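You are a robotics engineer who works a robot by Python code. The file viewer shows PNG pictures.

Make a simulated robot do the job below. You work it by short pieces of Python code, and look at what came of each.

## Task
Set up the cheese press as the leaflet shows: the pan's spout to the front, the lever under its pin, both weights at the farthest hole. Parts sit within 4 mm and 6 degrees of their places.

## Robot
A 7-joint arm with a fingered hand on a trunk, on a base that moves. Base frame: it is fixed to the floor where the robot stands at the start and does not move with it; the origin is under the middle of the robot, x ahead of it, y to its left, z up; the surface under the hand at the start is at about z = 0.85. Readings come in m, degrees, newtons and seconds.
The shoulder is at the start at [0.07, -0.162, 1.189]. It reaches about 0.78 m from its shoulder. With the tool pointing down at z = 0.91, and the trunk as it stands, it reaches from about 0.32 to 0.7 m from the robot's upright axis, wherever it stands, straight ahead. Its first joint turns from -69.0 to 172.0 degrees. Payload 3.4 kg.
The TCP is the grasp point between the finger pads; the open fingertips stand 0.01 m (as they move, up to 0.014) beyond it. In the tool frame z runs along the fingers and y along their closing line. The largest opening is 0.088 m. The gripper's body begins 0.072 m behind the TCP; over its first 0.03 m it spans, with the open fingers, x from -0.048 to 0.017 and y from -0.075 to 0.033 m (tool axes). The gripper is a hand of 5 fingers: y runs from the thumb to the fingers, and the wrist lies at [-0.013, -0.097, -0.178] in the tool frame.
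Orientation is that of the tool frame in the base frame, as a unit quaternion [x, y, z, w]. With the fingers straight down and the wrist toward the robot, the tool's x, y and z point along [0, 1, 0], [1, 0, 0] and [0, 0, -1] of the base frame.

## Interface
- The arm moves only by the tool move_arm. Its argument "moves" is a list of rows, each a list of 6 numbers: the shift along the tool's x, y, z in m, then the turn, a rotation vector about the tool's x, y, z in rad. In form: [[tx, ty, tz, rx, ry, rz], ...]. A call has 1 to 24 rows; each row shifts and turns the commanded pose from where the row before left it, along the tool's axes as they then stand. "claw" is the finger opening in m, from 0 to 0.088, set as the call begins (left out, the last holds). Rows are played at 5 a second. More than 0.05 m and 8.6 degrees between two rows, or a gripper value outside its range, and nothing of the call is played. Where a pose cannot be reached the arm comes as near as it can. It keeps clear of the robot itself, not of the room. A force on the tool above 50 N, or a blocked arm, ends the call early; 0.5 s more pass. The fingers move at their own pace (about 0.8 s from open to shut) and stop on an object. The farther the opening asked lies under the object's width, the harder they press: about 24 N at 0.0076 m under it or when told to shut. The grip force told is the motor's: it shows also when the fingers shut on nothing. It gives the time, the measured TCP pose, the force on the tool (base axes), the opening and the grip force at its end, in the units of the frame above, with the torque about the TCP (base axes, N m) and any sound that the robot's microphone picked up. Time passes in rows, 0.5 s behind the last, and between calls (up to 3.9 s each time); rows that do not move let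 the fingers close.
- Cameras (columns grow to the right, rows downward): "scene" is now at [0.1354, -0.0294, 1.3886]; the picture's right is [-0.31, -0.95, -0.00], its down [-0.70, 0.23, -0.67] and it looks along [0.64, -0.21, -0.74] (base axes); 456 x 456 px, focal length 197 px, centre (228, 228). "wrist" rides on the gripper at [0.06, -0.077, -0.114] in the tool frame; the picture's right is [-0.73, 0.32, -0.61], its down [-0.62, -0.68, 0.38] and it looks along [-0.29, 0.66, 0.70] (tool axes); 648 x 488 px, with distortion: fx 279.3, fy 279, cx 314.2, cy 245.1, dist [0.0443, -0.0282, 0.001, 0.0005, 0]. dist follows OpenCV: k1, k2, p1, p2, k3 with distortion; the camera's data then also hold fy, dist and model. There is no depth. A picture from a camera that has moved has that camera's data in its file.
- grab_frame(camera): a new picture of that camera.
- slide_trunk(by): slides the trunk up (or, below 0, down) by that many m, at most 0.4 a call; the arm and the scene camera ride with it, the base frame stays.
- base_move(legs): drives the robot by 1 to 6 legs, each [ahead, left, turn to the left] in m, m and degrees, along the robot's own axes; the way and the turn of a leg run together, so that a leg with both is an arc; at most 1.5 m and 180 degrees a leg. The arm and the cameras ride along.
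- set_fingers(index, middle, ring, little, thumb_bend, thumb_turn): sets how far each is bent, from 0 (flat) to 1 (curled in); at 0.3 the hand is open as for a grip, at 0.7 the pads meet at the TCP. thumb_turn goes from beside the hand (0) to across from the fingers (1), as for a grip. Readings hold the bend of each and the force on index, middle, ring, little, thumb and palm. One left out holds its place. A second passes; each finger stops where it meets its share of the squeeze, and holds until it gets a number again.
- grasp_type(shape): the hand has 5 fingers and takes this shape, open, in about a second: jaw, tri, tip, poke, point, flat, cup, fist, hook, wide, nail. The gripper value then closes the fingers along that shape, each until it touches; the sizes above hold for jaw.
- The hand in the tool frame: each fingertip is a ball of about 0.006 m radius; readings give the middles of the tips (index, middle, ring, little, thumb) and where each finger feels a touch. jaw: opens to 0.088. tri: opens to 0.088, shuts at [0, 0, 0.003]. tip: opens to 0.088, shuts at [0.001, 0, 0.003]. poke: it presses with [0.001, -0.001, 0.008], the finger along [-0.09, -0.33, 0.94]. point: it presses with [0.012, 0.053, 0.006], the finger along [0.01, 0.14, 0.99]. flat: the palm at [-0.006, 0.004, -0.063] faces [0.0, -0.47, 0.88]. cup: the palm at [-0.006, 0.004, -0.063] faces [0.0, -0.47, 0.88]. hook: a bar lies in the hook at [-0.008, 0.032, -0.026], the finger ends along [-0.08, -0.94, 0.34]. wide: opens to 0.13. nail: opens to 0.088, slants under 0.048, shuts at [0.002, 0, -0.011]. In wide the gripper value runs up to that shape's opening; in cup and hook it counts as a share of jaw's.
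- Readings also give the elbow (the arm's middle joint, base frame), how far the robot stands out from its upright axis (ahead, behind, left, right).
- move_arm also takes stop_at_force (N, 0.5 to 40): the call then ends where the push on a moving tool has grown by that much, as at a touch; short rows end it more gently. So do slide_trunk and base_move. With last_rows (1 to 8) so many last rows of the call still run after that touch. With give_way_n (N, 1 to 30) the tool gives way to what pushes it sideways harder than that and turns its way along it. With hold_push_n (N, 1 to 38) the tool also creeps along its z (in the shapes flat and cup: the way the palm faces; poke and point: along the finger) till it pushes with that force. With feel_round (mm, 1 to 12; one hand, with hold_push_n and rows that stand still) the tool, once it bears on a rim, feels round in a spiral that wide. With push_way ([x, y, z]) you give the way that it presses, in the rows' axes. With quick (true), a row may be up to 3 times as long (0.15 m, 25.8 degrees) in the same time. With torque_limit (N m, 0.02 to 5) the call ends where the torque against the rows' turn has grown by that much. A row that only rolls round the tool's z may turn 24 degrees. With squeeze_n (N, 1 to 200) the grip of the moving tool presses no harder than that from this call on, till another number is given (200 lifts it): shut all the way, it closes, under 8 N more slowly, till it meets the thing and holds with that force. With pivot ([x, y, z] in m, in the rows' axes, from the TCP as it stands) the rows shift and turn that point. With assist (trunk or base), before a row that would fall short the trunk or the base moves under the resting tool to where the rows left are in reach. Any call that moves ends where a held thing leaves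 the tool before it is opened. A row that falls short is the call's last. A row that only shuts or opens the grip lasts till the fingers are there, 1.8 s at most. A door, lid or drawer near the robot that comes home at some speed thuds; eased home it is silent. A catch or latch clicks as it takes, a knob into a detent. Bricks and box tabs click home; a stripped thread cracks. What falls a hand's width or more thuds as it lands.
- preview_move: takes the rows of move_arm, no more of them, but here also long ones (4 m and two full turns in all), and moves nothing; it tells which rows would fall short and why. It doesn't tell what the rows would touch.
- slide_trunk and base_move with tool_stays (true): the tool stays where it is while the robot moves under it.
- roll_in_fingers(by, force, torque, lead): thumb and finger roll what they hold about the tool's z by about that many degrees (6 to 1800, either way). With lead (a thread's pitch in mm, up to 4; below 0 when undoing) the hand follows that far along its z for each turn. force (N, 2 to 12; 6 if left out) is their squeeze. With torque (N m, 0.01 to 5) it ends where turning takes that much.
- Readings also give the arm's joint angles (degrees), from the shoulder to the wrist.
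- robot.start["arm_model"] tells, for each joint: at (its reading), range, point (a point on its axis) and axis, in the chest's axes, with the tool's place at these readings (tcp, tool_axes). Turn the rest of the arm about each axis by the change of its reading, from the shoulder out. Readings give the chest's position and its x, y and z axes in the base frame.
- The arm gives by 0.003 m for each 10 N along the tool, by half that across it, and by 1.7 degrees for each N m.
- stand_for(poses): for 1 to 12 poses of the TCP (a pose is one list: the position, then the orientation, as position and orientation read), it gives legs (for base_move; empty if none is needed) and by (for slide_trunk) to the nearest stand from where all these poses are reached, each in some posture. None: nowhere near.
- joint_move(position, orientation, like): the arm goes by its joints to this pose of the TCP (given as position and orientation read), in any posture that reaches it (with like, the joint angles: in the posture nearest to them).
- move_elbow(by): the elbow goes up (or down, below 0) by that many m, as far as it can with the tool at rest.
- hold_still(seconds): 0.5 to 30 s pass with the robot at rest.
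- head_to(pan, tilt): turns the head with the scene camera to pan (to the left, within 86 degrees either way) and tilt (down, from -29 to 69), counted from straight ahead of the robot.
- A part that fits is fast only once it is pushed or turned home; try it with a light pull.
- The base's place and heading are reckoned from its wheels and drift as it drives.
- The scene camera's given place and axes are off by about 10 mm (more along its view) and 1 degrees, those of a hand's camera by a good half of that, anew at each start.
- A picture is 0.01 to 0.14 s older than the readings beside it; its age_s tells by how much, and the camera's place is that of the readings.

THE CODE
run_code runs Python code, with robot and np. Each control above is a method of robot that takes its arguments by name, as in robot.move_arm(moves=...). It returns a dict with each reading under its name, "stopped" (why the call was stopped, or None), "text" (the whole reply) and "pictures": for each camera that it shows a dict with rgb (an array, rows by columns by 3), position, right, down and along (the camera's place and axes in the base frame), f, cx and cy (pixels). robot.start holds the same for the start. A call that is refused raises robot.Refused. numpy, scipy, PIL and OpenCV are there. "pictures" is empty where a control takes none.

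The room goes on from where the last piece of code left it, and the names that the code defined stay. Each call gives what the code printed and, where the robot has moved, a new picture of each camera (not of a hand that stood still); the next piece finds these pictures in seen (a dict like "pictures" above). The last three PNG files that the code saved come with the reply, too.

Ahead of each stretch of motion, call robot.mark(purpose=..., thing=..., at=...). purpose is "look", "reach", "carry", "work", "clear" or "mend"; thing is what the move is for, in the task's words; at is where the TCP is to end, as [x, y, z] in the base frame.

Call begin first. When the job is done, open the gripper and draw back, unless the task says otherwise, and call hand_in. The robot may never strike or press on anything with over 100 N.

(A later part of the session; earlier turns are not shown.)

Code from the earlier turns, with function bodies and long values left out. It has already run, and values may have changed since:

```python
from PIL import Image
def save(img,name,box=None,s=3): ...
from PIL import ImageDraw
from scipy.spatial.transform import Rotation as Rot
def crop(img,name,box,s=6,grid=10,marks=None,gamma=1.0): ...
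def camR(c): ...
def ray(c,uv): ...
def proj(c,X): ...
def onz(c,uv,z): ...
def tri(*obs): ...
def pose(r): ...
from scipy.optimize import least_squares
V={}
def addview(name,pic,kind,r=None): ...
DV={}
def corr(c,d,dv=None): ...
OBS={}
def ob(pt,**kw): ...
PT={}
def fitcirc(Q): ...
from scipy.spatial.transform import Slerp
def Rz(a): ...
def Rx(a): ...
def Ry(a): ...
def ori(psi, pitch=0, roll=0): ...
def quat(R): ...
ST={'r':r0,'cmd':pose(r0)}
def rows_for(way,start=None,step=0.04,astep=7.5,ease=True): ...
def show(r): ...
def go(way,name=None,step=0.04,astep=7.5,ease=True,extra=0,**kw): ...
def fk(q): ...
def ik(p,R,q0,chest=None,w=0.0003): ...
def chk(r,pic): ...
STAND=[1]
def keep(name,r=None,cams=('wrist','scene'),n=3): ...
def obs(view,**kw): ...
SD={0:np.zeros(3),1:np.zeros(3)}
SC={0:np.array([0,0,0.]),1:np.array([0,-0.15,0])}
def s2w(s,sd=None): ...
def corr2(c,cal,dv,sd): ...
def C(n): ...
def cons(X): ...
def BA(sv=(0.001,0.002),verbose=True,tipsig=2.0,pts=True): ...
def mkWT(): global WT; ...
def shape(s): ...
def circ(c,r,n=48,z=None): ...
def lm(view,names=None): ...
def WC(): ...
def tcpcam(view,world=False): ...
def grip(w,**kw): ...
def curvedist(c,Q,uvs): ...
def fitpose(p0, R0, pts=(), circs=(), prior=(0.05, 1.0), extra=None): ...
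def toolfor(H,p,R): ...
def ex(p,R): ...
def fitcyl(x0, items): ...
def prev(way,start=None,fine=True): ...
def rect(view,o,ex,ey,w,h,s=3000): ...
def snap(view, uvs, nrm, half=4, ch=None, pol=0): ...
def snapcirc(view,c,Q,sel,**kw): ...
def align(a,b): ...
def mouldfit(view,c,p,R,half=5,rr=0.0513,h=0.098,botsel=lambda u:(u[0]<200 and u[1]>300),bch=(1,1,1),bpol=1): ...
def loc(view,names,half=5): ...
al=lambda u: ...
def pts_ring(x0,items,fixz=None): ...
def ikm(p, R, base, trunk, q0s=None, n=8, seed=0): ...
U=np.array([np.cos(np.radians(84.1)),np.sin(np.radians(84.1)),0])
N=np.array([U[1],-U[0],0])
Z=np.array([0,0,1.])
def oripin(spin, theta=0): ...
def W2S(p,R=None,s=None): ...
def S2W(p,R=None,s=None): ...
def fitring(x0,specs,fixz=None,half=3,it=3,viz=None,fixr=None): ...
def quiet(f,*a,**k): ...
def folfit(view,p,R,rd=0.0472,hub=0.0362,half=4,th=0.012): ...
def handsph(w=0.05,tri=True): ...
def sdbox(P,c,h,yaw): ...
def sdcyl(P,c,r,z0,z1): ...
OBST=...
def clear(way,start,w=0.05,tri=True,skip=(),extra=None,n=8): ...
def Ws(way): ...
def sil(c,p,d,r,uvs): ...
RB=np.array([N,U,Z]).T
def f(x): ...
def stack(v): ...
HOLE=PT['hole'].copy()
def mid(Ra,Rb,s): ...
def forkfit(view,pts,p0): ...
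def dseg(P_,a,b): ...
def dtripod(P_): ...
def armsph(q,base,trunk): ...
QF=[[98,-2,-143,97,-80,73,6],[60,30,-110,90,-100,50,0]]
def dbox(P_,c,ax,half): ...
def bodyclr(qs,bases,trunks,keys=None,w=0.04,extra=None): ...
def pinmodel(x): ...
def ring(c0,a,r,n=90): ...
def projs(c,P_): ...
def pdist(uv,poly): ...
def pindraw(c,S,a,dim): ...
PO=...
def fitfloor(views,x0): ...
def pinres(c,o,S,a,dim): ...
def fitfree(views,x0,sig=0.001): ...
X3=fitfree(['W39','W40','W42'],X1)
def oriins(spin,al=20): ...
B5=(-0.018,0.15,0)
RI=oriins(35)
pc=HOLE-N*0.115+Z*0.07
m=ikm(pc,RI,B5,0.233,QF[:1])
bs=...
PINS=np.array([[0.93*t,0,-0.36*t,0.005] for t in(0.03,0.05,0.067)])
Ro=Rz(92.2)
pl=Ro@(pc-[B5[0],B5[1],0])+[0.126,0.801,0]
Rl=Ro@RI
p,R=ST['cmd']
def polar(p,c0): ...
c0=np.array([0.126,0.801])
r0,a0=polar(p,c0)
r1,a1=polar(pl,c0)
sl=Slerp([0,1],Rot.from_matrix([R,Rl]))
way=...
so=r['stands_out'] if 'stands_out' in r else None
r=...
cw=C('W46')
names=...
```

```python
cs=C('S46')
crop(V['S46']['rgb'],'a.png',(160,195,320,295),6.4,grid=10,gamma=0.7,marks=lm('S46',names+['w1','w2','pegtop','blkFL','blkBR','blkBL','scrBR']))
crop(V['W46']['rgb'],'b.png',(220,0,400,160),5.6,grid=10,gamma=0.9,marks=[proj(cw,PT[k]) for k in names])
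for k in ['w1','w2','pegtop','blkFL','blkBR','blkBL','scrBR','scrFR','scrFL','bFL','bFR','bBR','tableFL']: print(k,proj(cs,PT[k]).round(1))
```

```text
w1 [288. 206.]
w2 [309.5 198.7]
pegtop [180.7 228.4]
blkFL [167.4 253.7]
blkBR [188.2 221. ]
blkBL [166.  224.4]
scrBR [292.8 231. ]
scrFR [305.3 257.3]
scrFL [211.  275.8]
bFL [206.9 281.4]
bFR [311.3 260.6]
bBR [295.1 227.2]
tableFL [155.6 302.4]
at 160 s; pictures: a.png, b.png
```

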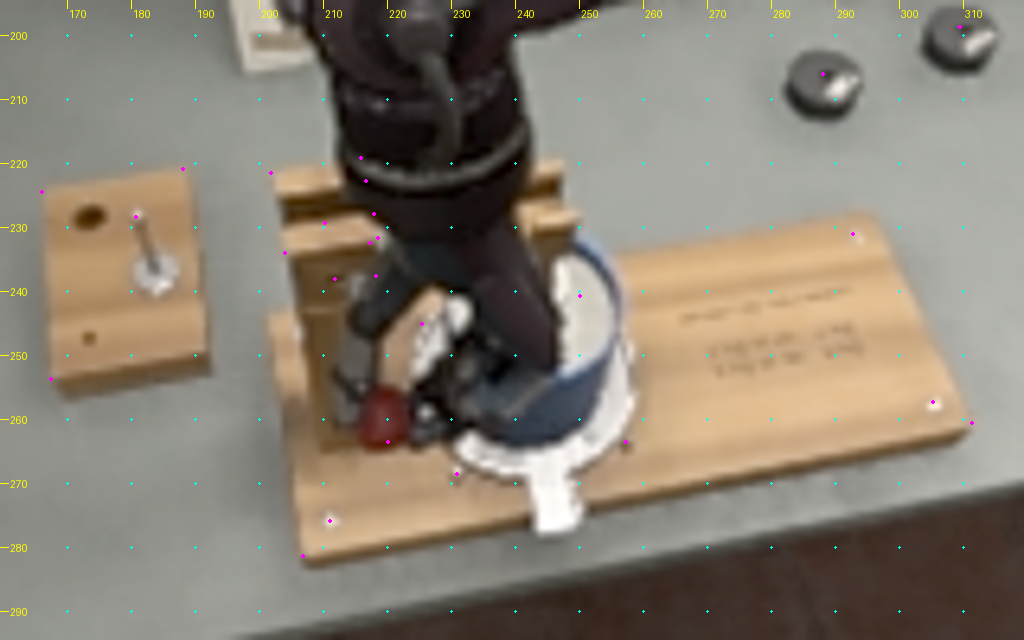

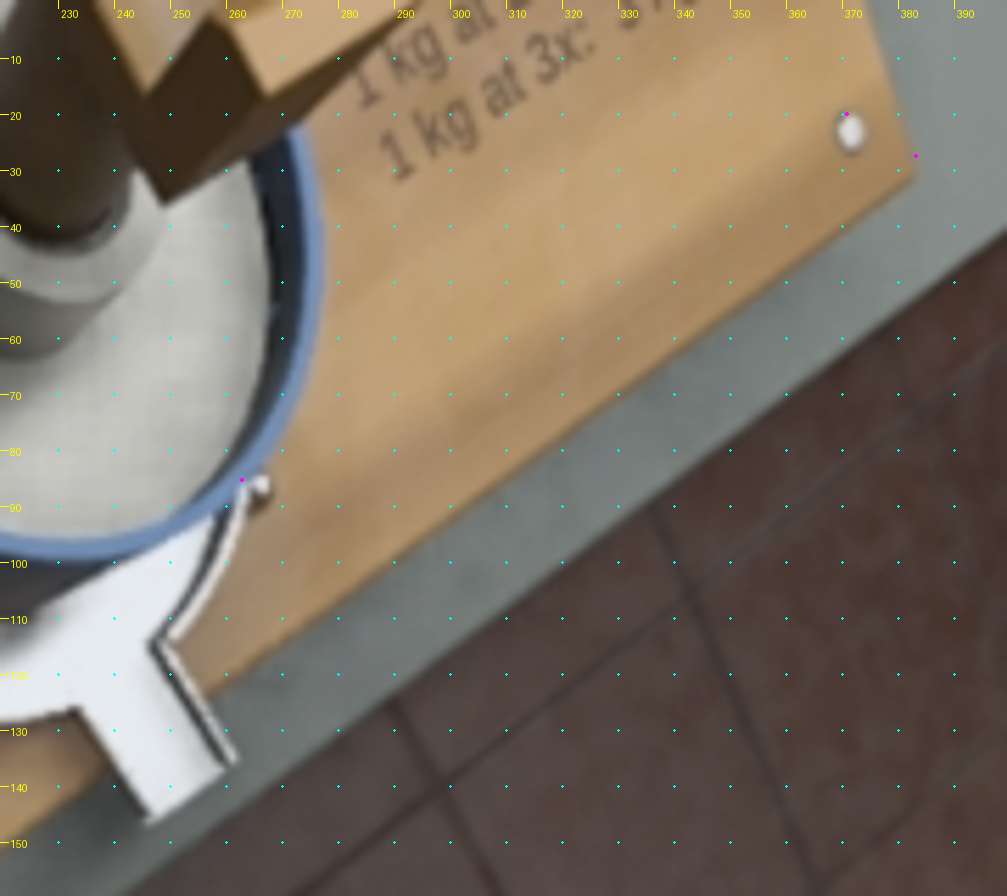

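```python
obs('W46',postFL=(80.2,147.5),postFR=(164.9,92.5),postFRi=(141.9,63.6),postBRi=(104.1,13.8),holeB=(70.8,59.9),hole=(127.3,124.7),scrFL=(149.1,180.4),sFL=(197.8,132.5),sBL=(124.9,37.5),bFL=(147.8,201.7),postbotFR=(152.8,128.2),scrFR=(371.5,23.2),bFR=(383.1,31.3))
obs('S46',scrFL=(211.1,275.9),scrFR=(305.4,257.6),scrBR=(293.3,231.4),bFL=(206.9,281.6),postFL=(204.3,234.0),postBL=(202.2,221.6),pegtop=(180.9,227.9))
sd4=SD.pop(4)
import time;t0=time.time()
BA(sv=(0.0013,0.002),pts=['hole','holeB','postFL','postFR','postFRi','postBRi','slotF','slotB','pegtop']);SD[4]=sd4;print(time.time()-t0)
```

```text
S0 33 rms 0.22 dv [ 0.   1.2  0.4 -0.3 -0.5  0.6] []
S1 33 rms 0.22 dv [ 0.2  0.1  0.2  0.4 -0.3  0.2] []
S16 4 rms 0.13 dv [-0.2 -0.3 -0.2 -0.4  0.3 -0.3] []
S19 19 rms 0.23 dv [ 0.2  0.  -0.   0.4  0.   0.1] []
S26 15 rms 0.28 dv [ 0.4 -0.2 -0.1  0.2 -0.4 -0.1] []
S28 10 rms 0.16 dv [ 0.1 -0.3  0.1  0.2 -0.  -0.6] []
S3 7 rms 0.13 dv [ 0.1  0.   0.   0.2 -0.6  0.3] []
S46 7 rms 0.15 dv [-0.1 -0.5 -0.  -0.8  0.4 -0.8] []
S8 3 rms 0.17 dv [-0.5  0.  -0.2 -0.   0.7  0.2] []
S9 3 rms 0.17 dv [-0.5  0.  -0.3 -0.1  0.7  0.2] []
W0 26 rms 0.26 dv [ 0.8  0.   1.3 -1.6  0.4  0.6] []
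W1 15 rms 0.29 dv [-0.5 -0.4  1.8 -1.3  0.6 -0.8] []
W10 5 rms 0.17 dv [ 0.1  0.6  0.8  0.8 -0.   0.5] []
W11 3 rms 0.23 dv [ 0.6  0.  -2.3 -0.7  0.6  0.2] []
W15 10 rms 0.25 dv [-0.1 -0.1 -0.5  0.1 -0.6  0.8] []
W16 7 rms 0.22 dv [-0.7 -1.1  0.1 -0.4  0.2  0.4] []
W18 17 rms 0.2 dv [-0.5  0.2  0.7 -0.3  0.9 -0.6] []
W19 3 rms 0.16 dv [ 0.4 -0.8 -0.5 -0.1 -0.9 -1.3] []
W20 6 rms 0.25 dv [ 0.2 -0.3  1.3 -0.1 -0.5  0.5] []
W22 15 rms 0.15 dv [-0.8 -0.5  0.4 -0.5  1.1  1.3] []
W23 5 rms 0.31 dv [-0.4  0.4 -0.3  0.6  0.3 -0.8] []
W25 19 rms 0.21 dv [ 0.4  1.3 -0.1  1.3  0.7  0.5] []
W26 5 rms 0.18 dv [ 0.6 -0.9  0.4 -0.7 -0.5 -1.3] []
W28 15 rms 0.24 dv [ 0.7 -0.3  0.9  0.8  1.   0.4] []
W29 12 rms 0.18 dv [ 0.2 -0.2  0.1 -0.6 -0.4  0. ] []
W3 27 rms 0.35 dv [ 0.4 -0.3  0.3  1.5  1.6 -0.4] [('folltop', [0.8, 1.3])]
W30 11 rms 0.21 dv [-0.2  1.  -0.7 -1.7 -0.3 -0.1] []
W31 12 rms 0.17 dv [-0.7  0.2 -0.9  0.1  0.5  0.1] []
W32 5 rms 0.34 dv [-1.2  0.7 -0.8  0.3 -0.4  1.4] []
W4 17 rms 0.34 dv [ 0.1 -0.3 -0.6 -0.5  0.3 -1. ] [('folltop', [0.6, 1.6])]
W46 13 rms 0.47 dv [ 0.1  0.5  1.8 -2.  -2.   0.4] [('postbotFR', [-0.7, -1.6])]
W8 15 rms 0.22 dv [ 0.   1.4 -0.1 -0.6  0.1 -0.6] []
W9 8 rms 0.21 dv [ 0.4 -0.1 -0.6 -0.3 -0.1 -0.9] []
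tip S0 0 [-1.  -0.6]; tip S0 3 [ 0.1 -0.3]; tip S0 4 [-0.5 -0.7]; tip W0 0 [-1.3 -1.1]; tip W0 1 [-1.5  0.1]; tip W0 4 [ 3.  -6.8]; tip S3 4 [0.6 0.4]; tip S3 0 [0.9 1. ]; tip W4 0 [-0.4  1.3]; tip W4 1 [-2.6  0.7]; 
{'s': array([ 0.0018,  0.0077, -0.0038, -0.0103,  0.0168,  0.0051]), 'w': array([ 0.0068,  0.0003, -0.0065, -0.0003,  0.0128, -0.0081])} {0: array([-0.0006, -0.0016, -0.0003]), 1: array([0., 0., 0.]), 2: array([-0.0011,  0.0004,  0.0013]), 3: array([-0.0017,  0.0006,  0.0013]), 5: array([-0.0002, -0.0013,  0.0072])}
sd [0.0012 0.0012 0.0012 0.0017 0.0018 0.0017 0.0006 0.0006 0.0008 0.0013 0.001  0.0012]
postFL [0.4314 0.0932 1.1133] [0.0009 0.0008 0.0008]
postFR [0.4271 0.049  1.1132] [0.0009 0.0008 0.0007]
hole [0.4293 0.0712 1.0832] [0.0009 0.0008 0.0007]
pegtop [0.5877 0.1662 0.9554] [0.001  0.001  0.0009]
postFRi [0.4406 0.0475 1.1136] [0.0009 0.0008 0.0007]
postBRi [0.4607 0.0455 1.1134] [0.0009 0.0008 0.0007]
holeB [0.463  0.0677 1.0831] [0.0009 0.0008 0.0008]
slotF [0.4409 0.0479 1.0567] [0.0009 0.0009 0.0009]
slotB [0.4611 0.0456 1.0576] [0.0009 0.0008 0.0009]
7.106434106826782
at 160 s; pictures: none, as the robot has not moved
```

```python
from scipy.ndimage import map_coordinates,gaussian_filter
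def pinpts(c,S,a,dim):
    # model contour points (3D) by class
    rk,Lk,rs,Ls=dim[:4];O=c['position'];out=[]
    def side(s,r,sg):
        P0=S+a*s;v=O-P0;v=v-a*(v@a);D=np.linalg.norm(v);v/=D;n=np.cross(a,v);cb=r/D
        return P0+r*(cb*v+sg*np.sqrt(1-cb*cb)*n)
    for sg in(1,-1):
        for s in np.linspace(0.003,Ls-0.004,14): out.append(('shaft',side(s,rs,sg),side(s+0.001,rs,sg)))
        for s in np.linspace(-0.004,-0.015,5): out.append(('knob',side(s,rk,sg),side(s+0.001,rk,sg)))
    v=O-S;v=v-a*(v@a);v/=np.linalg.norm(v);n=np.cross(a,v)
    for t in np.radians(np.arange(0,360,10)):
        g=lambda t:S+(rk-dim[4])*(np.cos(t)*v+np.sin(t)*n)
        if abs(np.degrees(t)-180)>32: out.append(('rimnear' if np.cos(t)>0.01 else 'rimfar',g(t),g(t+0.05)))
    for t in np.radians([140,160,180,200,220]):
        g=lambda t:S+a*Ls+0.0025*(np.cos(t)*v+np.sin(t)*n)
        out.append(('tip',g(t),g(t+0.05)))
    return out
def snap(view,c,S,a,dim,rad=2.0,mask=None):
    im=gaussian_filter(V[view]['rgb'].astype(float),(0.5,0.5,0));E=[];ts=np.arange(-rad-0.5,rad+0.51,0.1)
    for i,(k,P1,P2) in enumerate(pinpts(c,S,a,dim)):
        u=proj(c,P1);t=proj(c,P2)-u;t/=np.linalg.norm(t);n=np.array([-t[1],t[0]])
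        if mask and not mask(k,u): continue
        pr=np.mean([[map_coordinates(im[:,:,ch],[(u[1]+n[1]*ts+t[1]*o),(u[0]+n[0]*ts+t[0]*o)],order=3,prefilter=False) for ch in range(3)] for o in(-1,0,1)],0)
        if k in('rimfar','knob'): pr=np.array([pr[0]-(pr[1]+pr[2])/2])*1.5
        g=np.linalg.norm(pr[:,10:]-pr[:,:-10],axis=0);j=g.argmax()
        if 0<j<len(g)-1 and g[j]>3: E.append((i,k,u+n*ts[j+5],g[j]))
    return E
def edgeres(c,S,a,dim,E):
    M=pinpts(c,S,a,dim);P1=np.atleast_2d(proj(c,np.array([M[e[0]][1] for e in E])));P2=np.atleast_2d(proj(c,np.array([M[e[0]][2] for e in E])))
    t=P2-P1;t/=np.linalg.norm(t,axis=1)[:,None];uv=np.array([e[2] for e in E])
    return (uv-P1)[:,0]*-t[:,1]+(uv-P1)[:,1]*t[:,0]
STAND[0]=5
views=['W39','W40','W42'];cams={v:C(v) for v in views}
x=np.r_[X3[:3],X3[3],0.0,0.011,0.022,0.004,0.056,0.0002,np.zeros(9)]
x[:3]=[0.508,0.9765,0.011];x[3]=np.radians(9.5)
def fl(x,Es,flat):
    S,a=pinmodel(x);res=[]
    for i,v in enumerate(views):
        dv=x[10+3*i:13+3*i];res+=[edgeres(cams[v],S+dv,a,x[5:10],Es[v])/0.35,dv/0.0012]
    res.append([(x[6]-0.022)/0.001,(S[2]-x[5])/0.001,x[4]/np.radians(flat)]);return np.concatenate(res)
x[:5]=X3[:5];x[10:]=X3[9:];x[5:9]=X3[5:9]
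for it in range(4):
    S,a=pinmodel(x);Es={v:snap(v,cams[v],S+x[10+3*i:13+3*i],a,x[5:10],rad=2.0 if it==0 else 1.3) for i,v in enumerate(views)}
    s=least_squares(fl,x,args=(Es,10),loss='soft_l1',x_scale=[1e-3]*3+[.02,.02]+[1e-3]*14);x=s.x
print(x[:3],np.degrees(x[3:5]),x[5:10]*1000,(x[10:]*1000).round(1),np.sqrt(np.mean(s.fun**2)))
XF=x.copy()
for v,nm,box in(('W40','a.png',(170,230,290,350)),('W42','b.png',(200,195,330,335))):
    crop(V[v]['rgb'],nm,box,7,grid=0,gamma=0.6,marks=[e[2] for e in Es[v]])
```

```text
[0.5084 0.9779 0.0114] [10.8741  0.9276] [10.6754 22.      3.2583 54.3014  0.1382] [-1.3 -0.  -0.6 -0.1 -0.9  0.3  1.7  0.9  2.2] 0.9922957559731826
at 160 s; pictures: a.png, b.png
```

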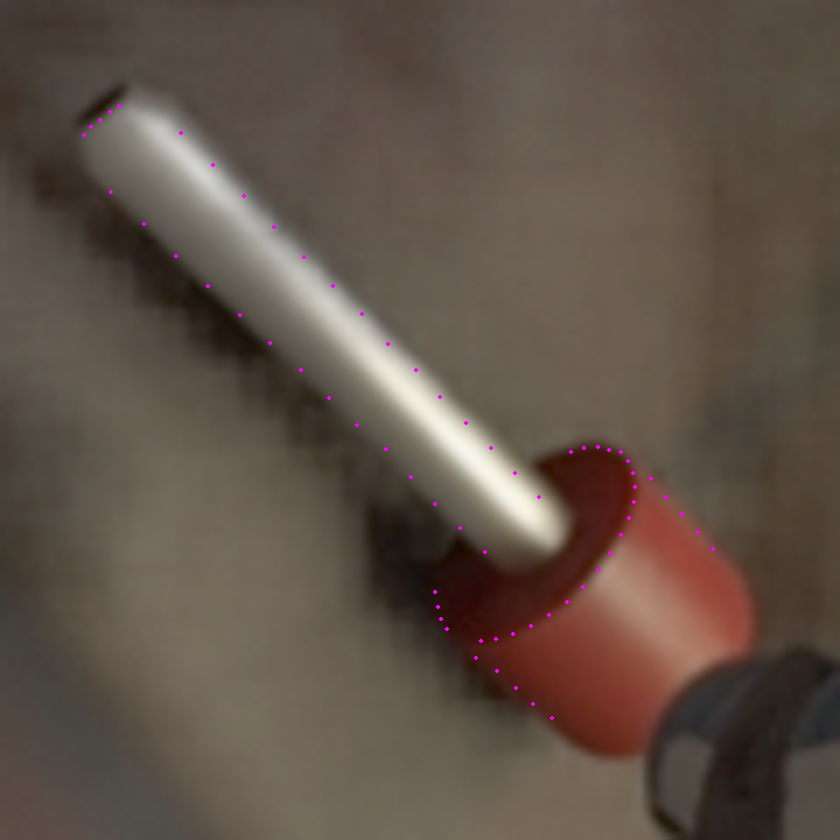

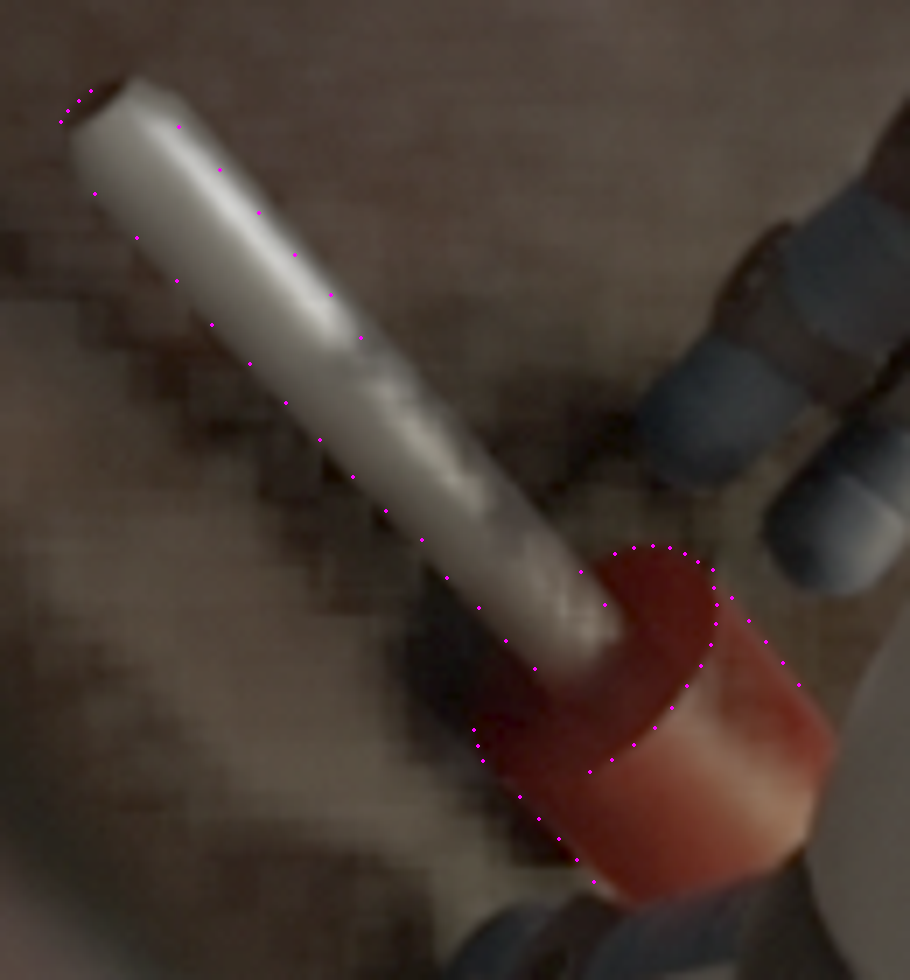

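```python
def kmask(k,u): return k in('rimnear','rimfar','knob')
def fl2(x,Es,flat):
    S,a=pinmodel(x);res=[]
    for i,v in enumerate(views):
        dv=x[10+3*i:13+3*i];res+=[edgeres(cams[v],S+dv,a,x[5:10],Es[v])/0.35,dv/0.0012,np.array(pinres(cams[v],{k:PO[v][k] for k in('shaft','tip')},S+dv,a,x[5:9]))/0.4]
    res.append([(x[6]-0.022)/0.001,(S[2]-x[5])/0.001,x[4]/np.radians(flat)]);return np.concatenate(res)
for flat in(10,0.4):
  x=XF.copy()
  for it in range(3):
    S,a=pinmodel(x);Es={v:snap(v,cams[v],S+x[10+3*i:13+3*i],a,x[5:10],rad=1.3,mask=kmask) for i,v in enumerate(views)}
    s=least_squares(fl2,x,args=(Es,flat),loss='soft_l1',x_scale=[1e-3]*3+[.02,.02]+[1e-3]*14);x=s.x
  print(x[:3],np.degrees(x[3:5]),x[5:10]*1000,(x[10:]*1000).round(1),np.sqrt(np.mean(s.fun**2)))
XF=x.copy();DIM=x[5:10].copy();S,a=pinmodel(x);S=S+x[-3:];tc=tcpcam('W42',True);S42=tc[1].T@(S-tc[0]);a42=tc[1].T@a;print('W42 tool',S42,a42,S42+a42*DIM[3])
cw=C('W46')
def onplane(c,uv,P0,n):
    o,d=ray(c,uv);return o+d*((P0-o)@n)/(d@n)
crop(V['W46']['rgb'],'a.png',(55,45,90,75),24,grid=5,gamma=0.5)
crop(V['W46']['rgb'],'b.png',(200,192,245,237),20,grid=5,gamma=0.7)
crop(V['W46']['rgb'],'c.png',(258,258,325,315),15,grid=5,gamma=0.5)
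print(np.linalg.norm(onplane(cw,(62.5,65),PT['holeB'],N)-onplane(cw,(79.5,55),PT['holeB'],N)))
```

```text
[0.5083 0.9775 0.0113] [10.6088  1.0203] [10.7304 22.      3.6969 55.2369  0.1182] [-1.2  0.1 -0.7  0.1 -0.5  0.5  0.9  0.4  1.2] 1.0809707594581635
[0.5082 0.9775 0.0113] [10.3919  0.6296] [10.7342 22.      3.6919 55.2056  0.1037] [-1.2  0.2 -0.6  0.1 -0.6  0.4  0.9  0.3  1.2] 1.1134939536181265
W42 tool [ 0.0089 -0.0038 -0.0021] [ 0.9364 -0.0596 -0.346 ] [ 0.0606 -0.0071 -0.0212]
0.009226078927530634
at 160 s; pictures: a.png, b.png, c.png
```

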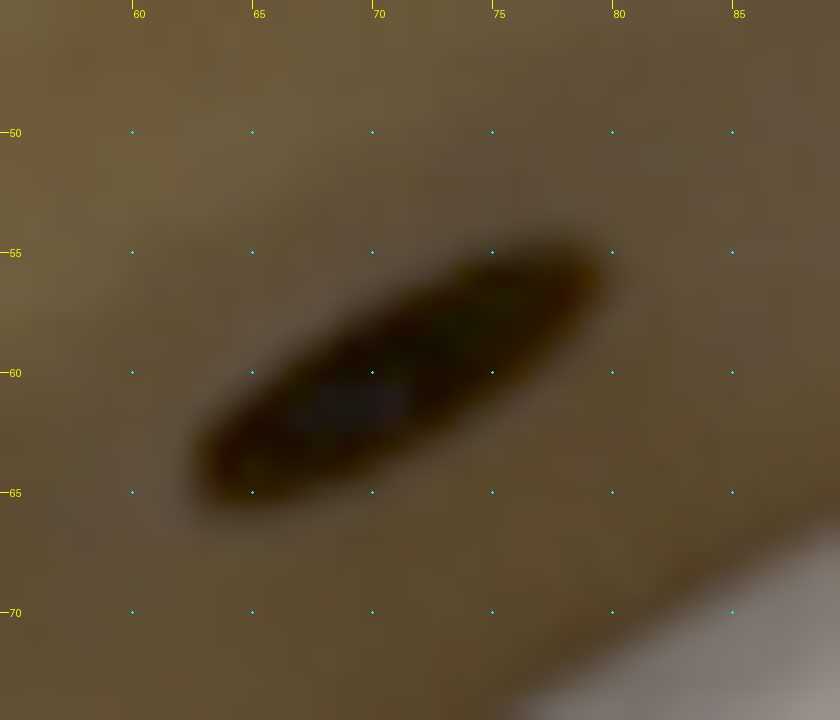

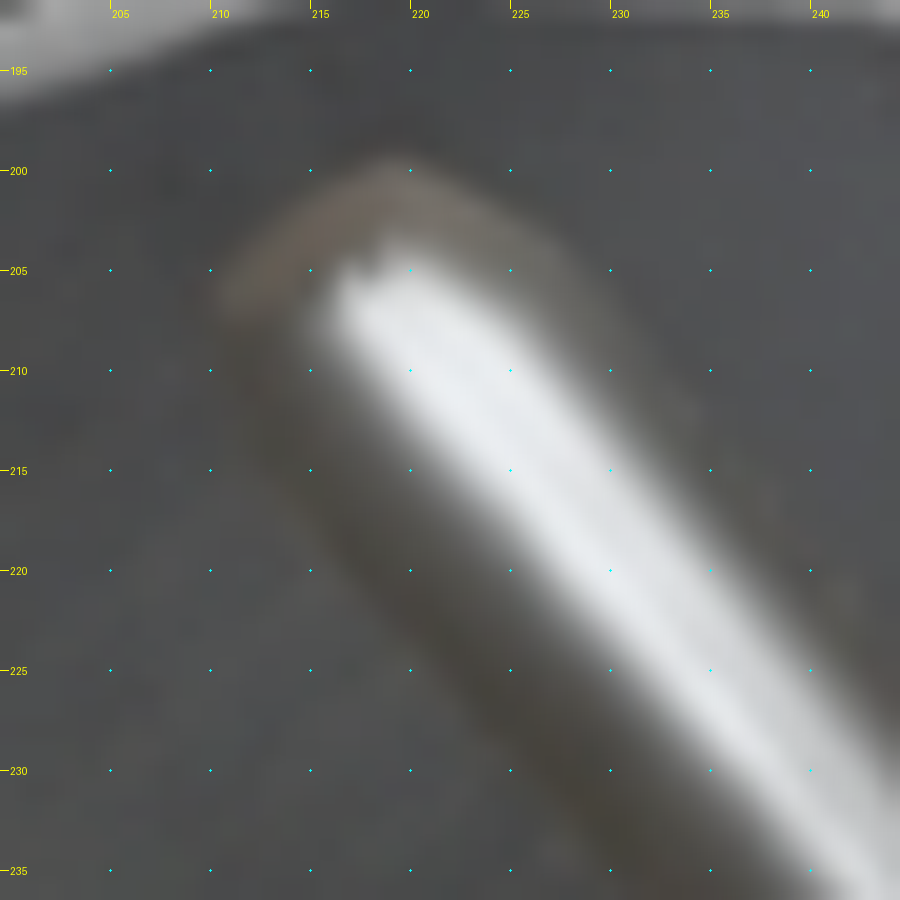

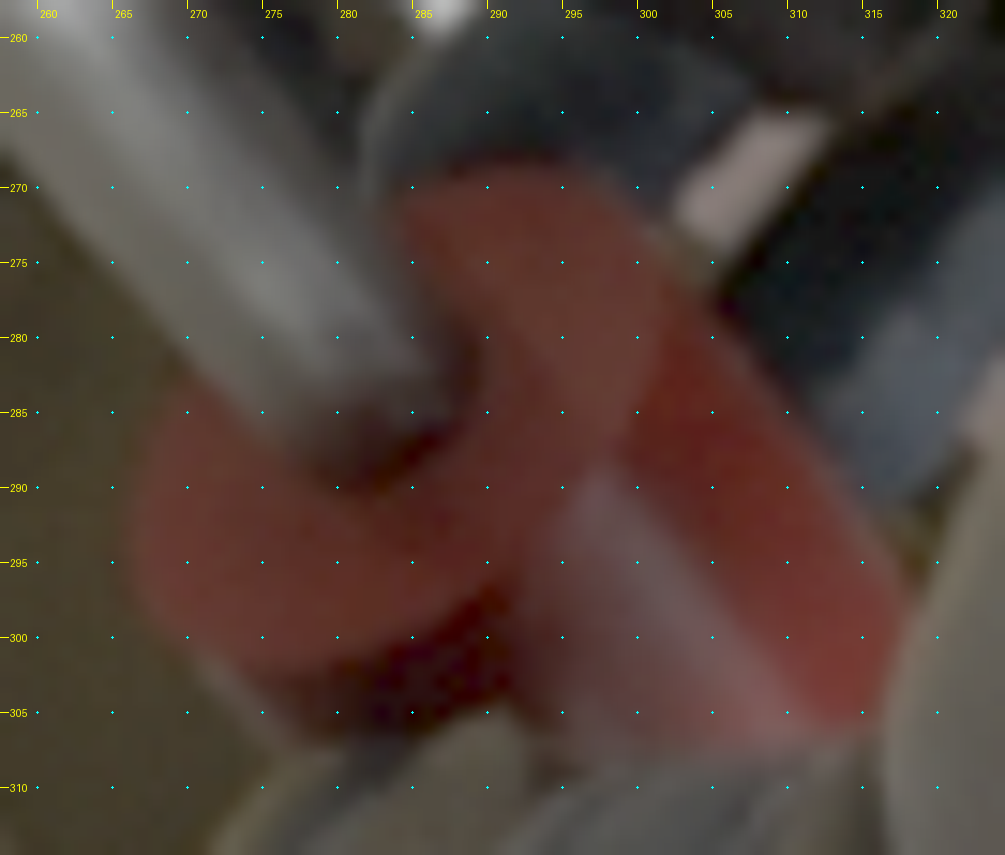

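```python
wc=WC()
def hmask(k,u):
    return k in('rimnear','rimfar','knob') and u[1]<304 and u[0]<316
def fithand(view,tip,x0=None,shaft=(),draw=None):
    x=np.r_[0.009,-0.002,-0.002,-0.03,-0.36] if x0 is None else x0.copy()
    def f(x,E):
        S,a=pinmodel(x)
        return np.r_[edgeres(wc,S,a,DIM,E)/0.35,(proj(wc,S+a*DIM[3])-tip)/0.3,np.array(pinres(wc,{'shaft':shaft},S,a,DIM[:4]))/0.6]
    for it in range(5):
        S,a=pinmodel(x);E=snap(view,wc,S,a,DIM,rad=2.5 if it<2 else 1.2,mask=hmask)
        s=least_squares(f,x,args=(E,),loss='soft_l1',x_scale=[1e-3]*3+[.02,.02]);x=s.x
    S,a=pinmodel(x);cov=np.linalg.inv(s.jac.T@s.jac)
    J=np.array([((lambda S,a:S+a*DIM[3])(*pinmodel(x+e*1e-6))-(S+a*DIM[3]))/1e-6 for e in np.eye(5)]).T
    tips=V[view]['tips'][[0,1,4]];dd=[(round(float((t-S)@a)*1000,1),round(float(np.linalg.norm(np.cross(t-S,a)))*1000,1)) for t in tips]
    print(view,'S',S*1000,'ang',np.degrees(x[3:5]).round(1),'tip',((S+a*DIM[3])*1000).round(1),'sd',(np.sqrt(np.diag(J@cov@J.T))*1000).round(1),'n',len(E),'rms',np.sqrt(np.mean(s.fun**2)).round(2),dd)
    if draw: crop(V[view]['rgb'],draw,(200,190,330,320),7.5,grid=0,gamma=0.6,marks=[e[2] for e in E]+[proj(wc,S+a*DIM[3])]+[proj(wc,m[1]) for m in pinpts(wc,S,a,DIM) if m[0]=='shaft'])
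    return x
x42=fithand('W42',(214,209.2),np.r_[S42,-0.06,-0.35]);x43=fithand('W43',(216.6,204.4));x44=fithand('W44',(216.3,204.6),draw='a.png');x45=fithand('W45',(219.7,200.6),draw='b.png');x46=fithand('W46',(215.0,203.0),draw='c.png')
```

```text
W42 S [ 8.6933 -3.2401 -1.4066] ang [ -3.6 -21.1] tip [ 60.1  -6.5 -21.3] sd [0.1 0.4 0.6] n 25 rms 0.61 [(-4.2, 28.2), (-18.4, 27.9), (-8.2, 22.8)]
W43 S [ 8.9896 -1.2734 -1.5388] ang [ -2.4 -20.6] tip [ 60.6  -3.5 -21. ] sd [0.1 0.5 0.7] n 22 rms 0.46 [(-4.3, 14.6), (-16.6, 14.8), (-9.4, 14.9)]
W44 S [ 9.2783 -1.6987 -1.9098] ang [ -3.  -21.1] tip [ 60.7  -4.4 -21.8] sd [0.2 0.4 0.5] n 32 rms 0.87 [(-4.2, 14.6), (-17.2, 15.0), (-9.7, 14.6)]
W45 S [ 9.4165 -0.9112 -1.7269] ang [ -0.8 -21.5] tip [ 60.8  -1.6 -22. ] sd [0.1 0.4 0.5] n 32 rms 0.7 [(-3.8, 15.6), (-18.7, 14.8), (-10.3, 15.0)]
W46 S [10.3728 -2.2797 -2.4488] ang [ -3.4 -22.3] tip [ 61.4  -5.3 -23.4] sd [0.1 0.3 0.5] n 31 rms 0.72 [(-4.7, 16.5), (-20.0, 15.0), (-10.9, 14.1)]
at 160 s; pictures: a.png, b.png, c.png
```

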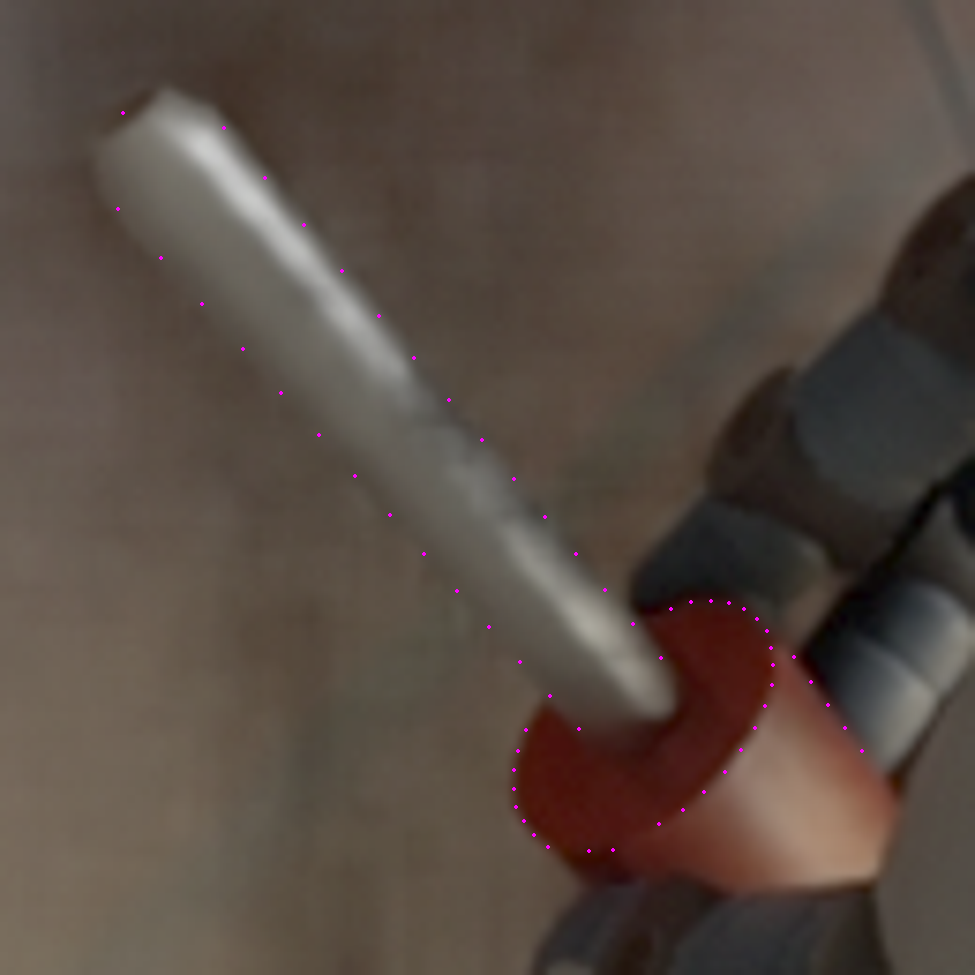

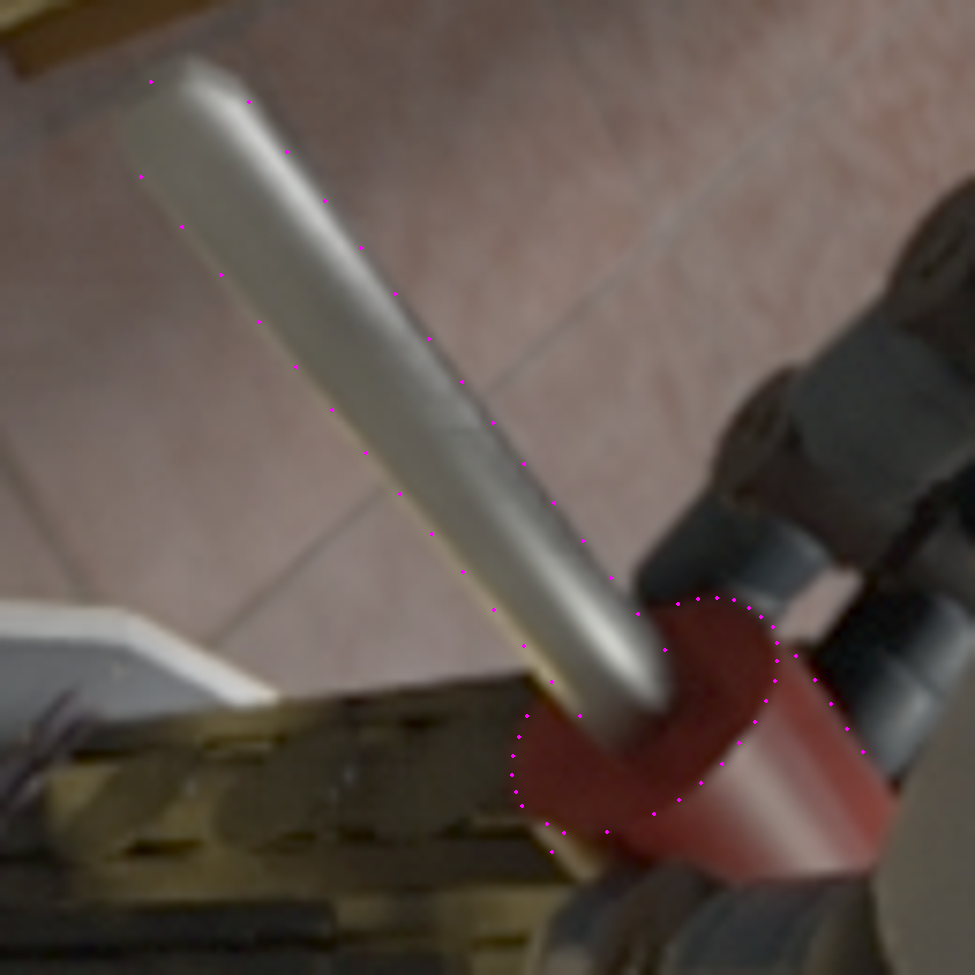

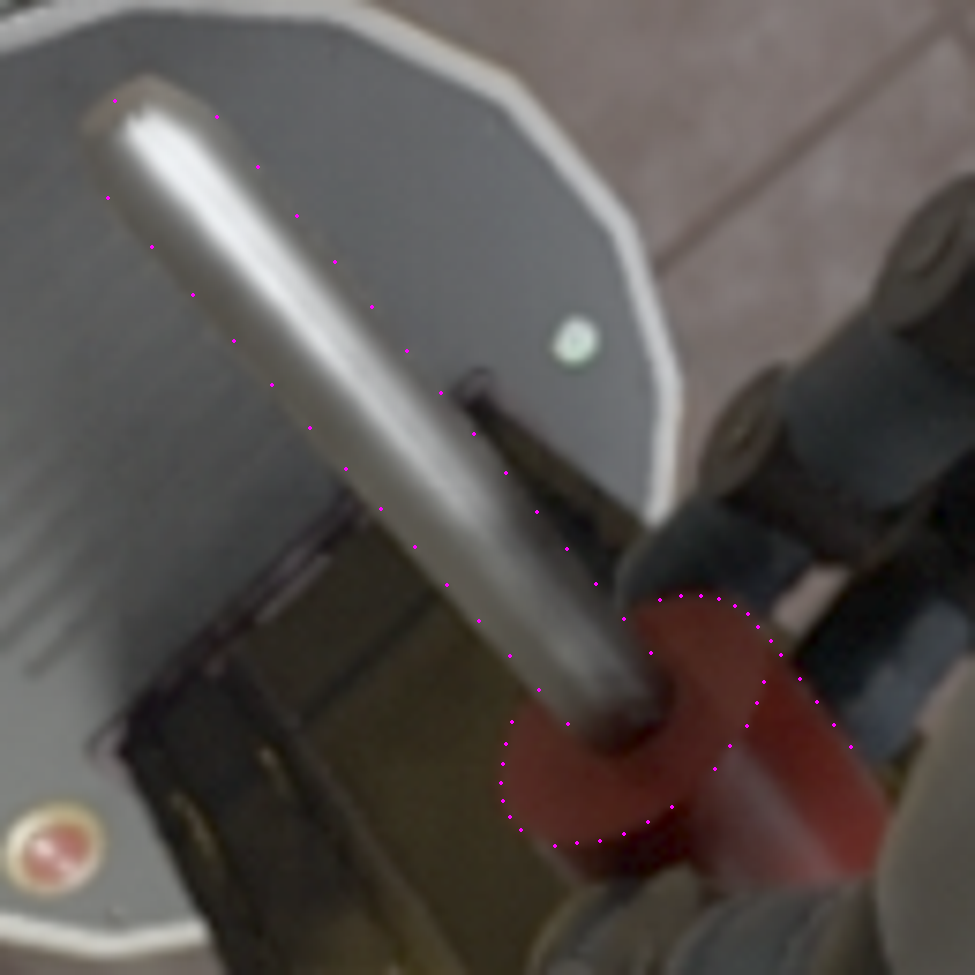

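```python
HOLE=PT['hole'].copy()
def pinpose(x,gap,spin=35,dU=0,dZ=0):
    S,a=pinmodel(x);T=S+a*DIM[3];R0=oriins(spin);v=R0@a;ax=np.cross(v,N);R=Rot.from_rotvec(ax/np.linalg.norm(ax)*np.arcsin(np.linalg.norm(ax))).as_matrix()@R0
    return HOLE-N*gap+U*dU+Z*dZ-R@T,R
xh=x46*0.7+x44*0.3;xh[0]=x46[0]
for g in(0.015,-0.02,-0.035,-0.04,-0.045,-0.05,-0.055):
    p,R=pinpose(x46,g);H=handsph(0.018,True);P_=H[:,:3]@R.T+p
    print(g,{k:((OBST[k](P_)-H[:,3]).min().round(3),H[(OBST[k](P_)-H[:,3]).argmin(),:3].round(3).tolist()) for k in('post','pusher')})
robot.mark(purpose='carry',thing='pin',at=pinpose(x46,-0.045)[0].tolist())
way=Ws([pinpose(x46,0.035,dZ=0.012),pinpose(x46,0.016)])
prev(way+Ws([pinpose(x46,-0.05)]))
r=go(way,step=0.02,extra=1);keep('47');print(r['fingertips'])
cw=C('W47');crop(V['W47']['rgb'],'a.png',(60,40,330,320),3.7,grid=10,gamma=0.8,marks=[proj(cw,PT[k]) for k in names])
```

```text
0.015 {'post': (np.float64(0.048), [0.002, -0.002, -0.087]), 'pusher': (np.float64(0.064), [0.002, 0.018, -0.087])}
-0.02 {'post': (np.float64(0.019), [0.0, -0.025, -0.038]), 'pusher': (np.float64(0.046), [0.002, 0.018, -0.087])}
-0.035 {'post': (np.float64(0.006), [0.0, -0.025, -0.038]), 'pusher': (np.float64(0.043), [0.002, 0.018, -0.087])}
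-0.04 {'post': (np.float64(0.002), [0.0, -0.022, -0.025]), 'pusher': (np.float64(0.043), [0.002, 0.018, -0.087])}
-0.045 {'post': (np.float64(-0.003), [0.0, -0.022, -0.025]), 'pusher': (np.float64(0.043), [0.002, 0.018, -0.087])}
-0.05 {'post': (np.float64(-0.008), [0.0, -0.022, -0.025]), 'pusher': (np.float64(0.043), [0.002, 0.018, -0.087])}
-0.055 {'post': (np.float64(-0.013), [0.0, -0.022, -0.025]), 'pusher': (np.float64(0.043), [0.002, 0.018, -0.087])}
4 rows: every row is in reach
t 161.6 p [0.3475 0.0749 1.0816] err mm [ 0.2 -1.  -2. ] deg [-0.2  0.2 -0.3] F [0.2, 0.7, -0.4] T [0.03, 0.01, 0.0] w 0.0152 g 4.2 ff [2.7, 1.8, 0.0, 0.1, 4.4, 0.0] stopped None
   q [88.7, 32.0, -119.6, 107.0, -80.3, 69.1, -26.5] elbow [0.3244, -0.1616, 1.4032] chest [-0.0102, 0.148, 1.4245]
   > touch: [[0.0083, 0.009, 0.0028], [-0.0069, 0.0098, 0.0033], -, -, [0.0, -0.0117, 0.0035]]
   > joints allow a turn about the tool's z of: [70.0, -210.0]
[[0.009, 0.0134, 0.0043], [-0.0076, 0.0138, 0.0042], [-0.0209, -0.0038, -0.0546], [-0.0315, -0.0045, -0.0585], [0.0001, -0.0157, 0.0033]]
at 162 s; pictures: scene, wrist, a.png
```

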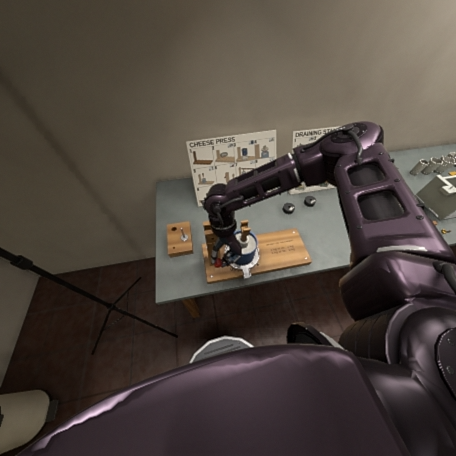

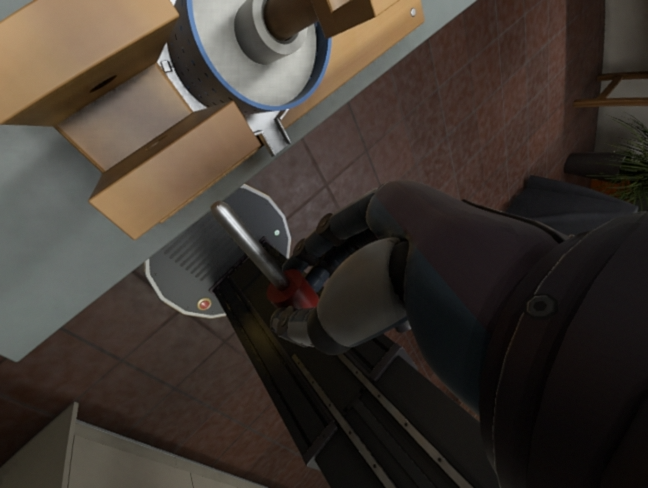

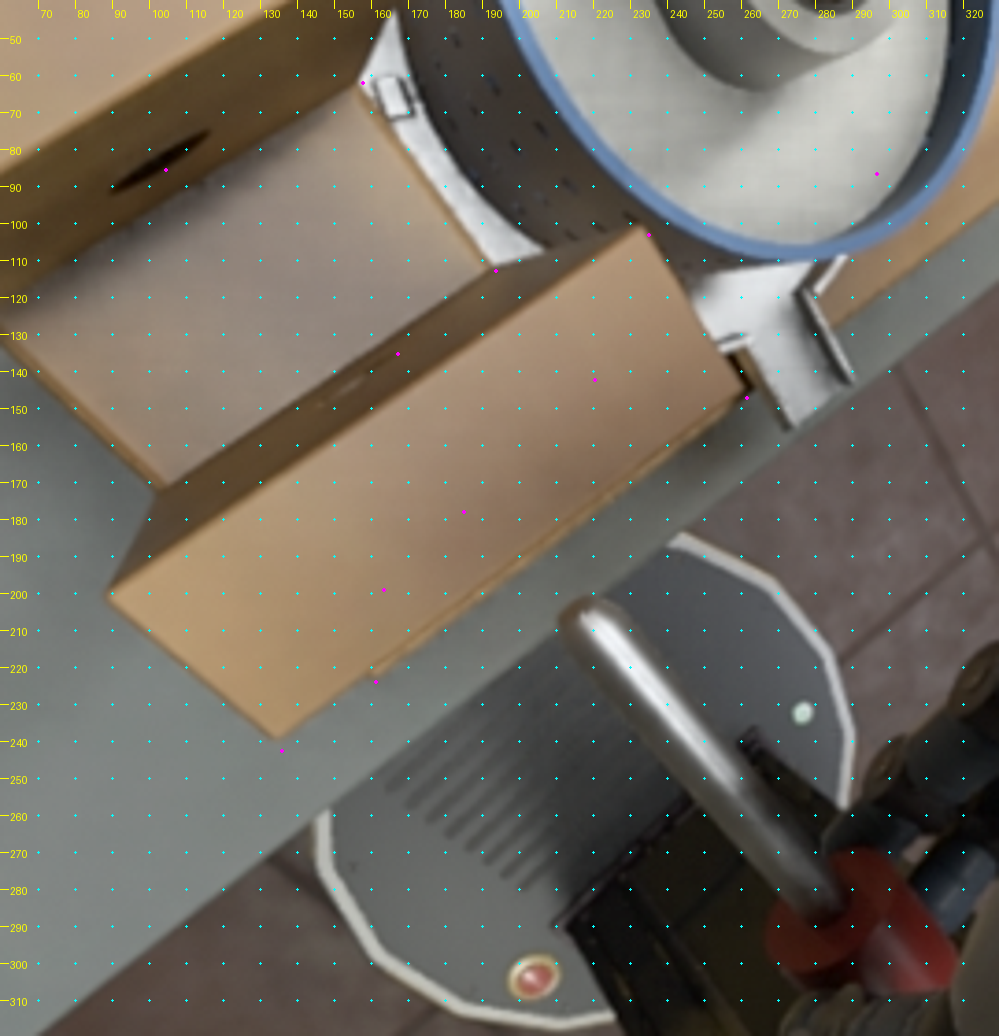

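```python
def tiles(view,pts,name,h=10,s=11,gamma=0.8,cols=4):
    ims=[]
    for k,(x,y) in pts.items():
        x0,y0=int(round(x))-h,int(round(y))-h
        crop(V[view]['rgb'],'t.png',(x0,y0,x0+2*h+1,y0+2*h+1),s,grid=5,gamma=gamma,marks=[(x,y)]);im=Image.open('t.png').copy();ImageDraw.Draw(im).text((30,im.height-14),k,fill=(255,255,255));ims.append(im)
    w=ims[0].width+4;o=Image.new('RGB',(w*cols,w*((len(ims)+cols-1)//cols)))
    for i,im in enumerate(ims):o.paste(im,(w*(i%cols),w*(i//cols)))
    o.save(name)
    import os;os.remove('t.png')
p47=dict(postFL=(134.1,239.5),postFR=(262.5,144.4),postFRi=(232.7,100.0),postFLi=(88.1,200.9),holeB=(103,83.3),slotF=(192.5,111.7),postBRi=(180,16),scrFR=(412.5,13),tableFL=(17,361),bFR=(424,22),postBLi=(0,122),tip=(215,203))
tiles('W47',p47,'a.png')
```

```text
at 162 s; pictures: a.png
```

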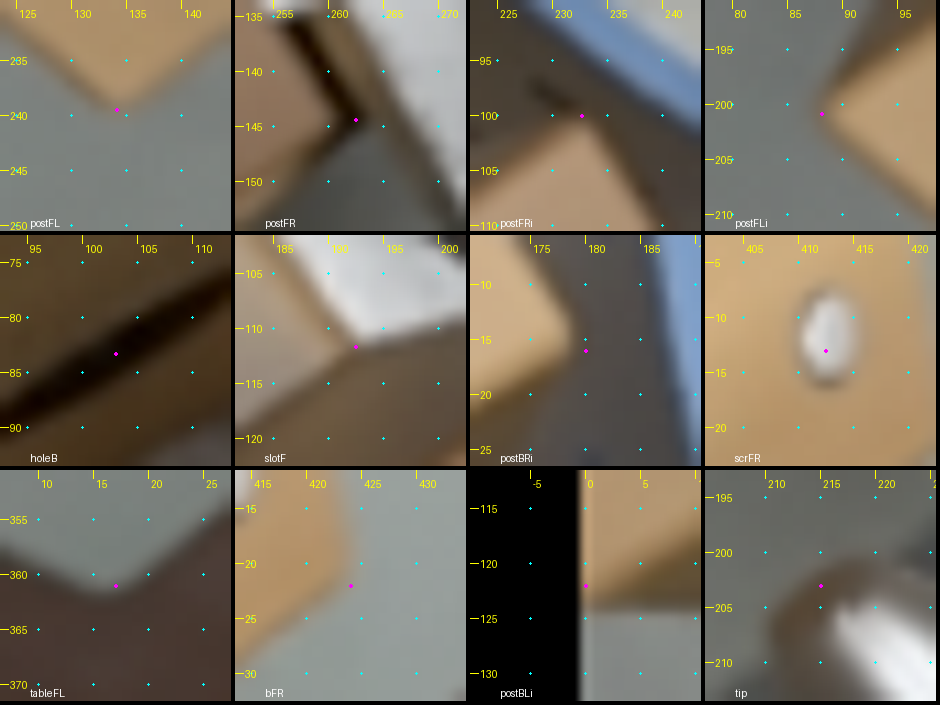

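```python
obs('W47',postFL=(134.3,240.2),postFR=(260.8,145.0),postFRi=(232.6,100.2),postFLi=(88.0,200.9),holeB=(103,83.2),slotF=(192.5,111.7),postBRi=(179.5,15.3),scrFR=(412.7,11.9),tableFL=(16.8,362.3),bFR=(424.3,21.8))
obs('W46',postFLi=(51.2,118.6))
def runBA(**kw):
    sd4=SD.pop(4);BA(sv=(0.0013,0.002),**kw);SD[4]=sd4
runBA(verbose=False);wc=WC()
cw=C('W47');print({k:(proj(cw,PT[k])-OBS[k]['W47']).round(1).tolist() for k in OBS if 'W47' in OBS[k]},DV['W47']*1000)
x47=fithand('W47',(215.2,204.0),x46)
def tiprel(view,x):
    p,R=tcpcam(view,True);S,a=pinmodel(x);T=p+R@(S+a*DIM[3]);d=R@a
    print('tip rel hole (N,U,Z) mm',(RB.T@(T-PT['hole'])*1000).round(1),'dir deg',np.degrees(RB.T@d)[1:].round(1));return RB.T@(T-PT['hole']),RB.T@d
e,dd=tiprel('W47',x47)
print([(k,(RB.T@(PT[k]-PT['hole'])*1000).round(1)) for k in('holeB','postFL','postFR','postFLi','postFRi','postBRi','postBR','slotF')])
print(S2W(*ST['cmd'])[0],tcpcam('W47',True)[0],S2W(*pose(r))[0])
```

```text
{'postFL': [-0.1, 0.0], 'postFR': [-0.4, -0.1], 'scrFR': [0.2, 0.3], 'bFR': [0.1, -0.3], 'tableFL': [0.0, -0.0], 'postFRi': [0.4, 0.1], 'postBRi': [0.1, 0.0], 'holeB': [-0.2, 0.0], 'slotF': [0.0, -0.1], 'postFLi': [0.1, -0.0]} [-0.3429  0.1895  0.1415 -1.5978 -0.024   0.0467]
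W47 S [10.1374 -1.9572 -1.9409] ang [ -3.9 -22.6] tip [ 61.   -5.4 -23.1] sd [0.1 0.4 0.5] n 30 rms 0.52 [(-4.4, 16.0), (-19.7, 14.6), (-10.4, 14.5)]
tip rel hole (N,U,Z) mm [-15.3  -2.3  -1. ] dir deg [0.1 0.4]
[('holeB', array([33.8, -0. , -0. ])), ('postFL', array([-0.2, 22.1, 30.1])), ('postFR', array([  0. , -22.3,  30. ])), ('postFLi', array([13.4, 22.1, 30.2])), ('postFRi', array([ 13.7, -22.3,  30.3])), ('postBRi', array([ 33.9, -22.3,  30.1])), ('postBR', array([ 47.6, -22.2,  30.3])), ('slotF', array([ 13.8, -22. , -26.4]))]
[0.3476 0.0773 1.0836] [0.3486 0.0748 1.0827] [0.3477 0.0763 1.0816]
at 162 s; pictures: none, as the robot has not moved
```

```python
xp=(x47+x46)/2
pc,Rc=S2W(*ST['cmd']);tg=pc+N*0.0105+U*0.0022+Z*0.001
r=go(Ws([(tg,Rc)]),step=0.006,stop_at_force=3,extra=1);keep('48',cams=('wrist',))
cw=C('W48');p48={k:proj(cw,PT[k]) for k in('postFL','postFR','postFRi','postFLi','slotF','postBRi','scrFR','tableFL','bFR','holeB')}
p48['knob']=(268,296);tiles('W48',p48,'a.png')
crop(V['W48']['rgb'],'b.png',(60,40,330,320),3.7,grid=10,gamma=0.8)
```

```text
t 163.2 p [0.3574 0.0754 1.0841] err mm [-0.6 -1.6 -0.5] deg [-0.2  0.2 -0.3] F [-0.8, 0.1, 0.1] T [-0.01, 0.0, 0.0] w 0.0155 g 5.2 ff [3.7, 1.6, 0.0, 0.0, 5.1, 0.0] stopped None
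   q [88.7, 31.3, -118.9, 104.4, -79.2, 69.9, -28.4] elbow [0.3252, -0.1579, 1.4069] chest [-0.01, 0.1481, 1.4245]
   > touch: [[0.0081, 0.0099, 0.0026], [-0.0069, 0.0094, 0.004], -, -, [0.0009, -0.0123, 0.0028]]
   > joints allow a turn about the tool's z of: [60.0, -210.0]
at 163 s; pictures: scene, wrist, a.png, b.png
```

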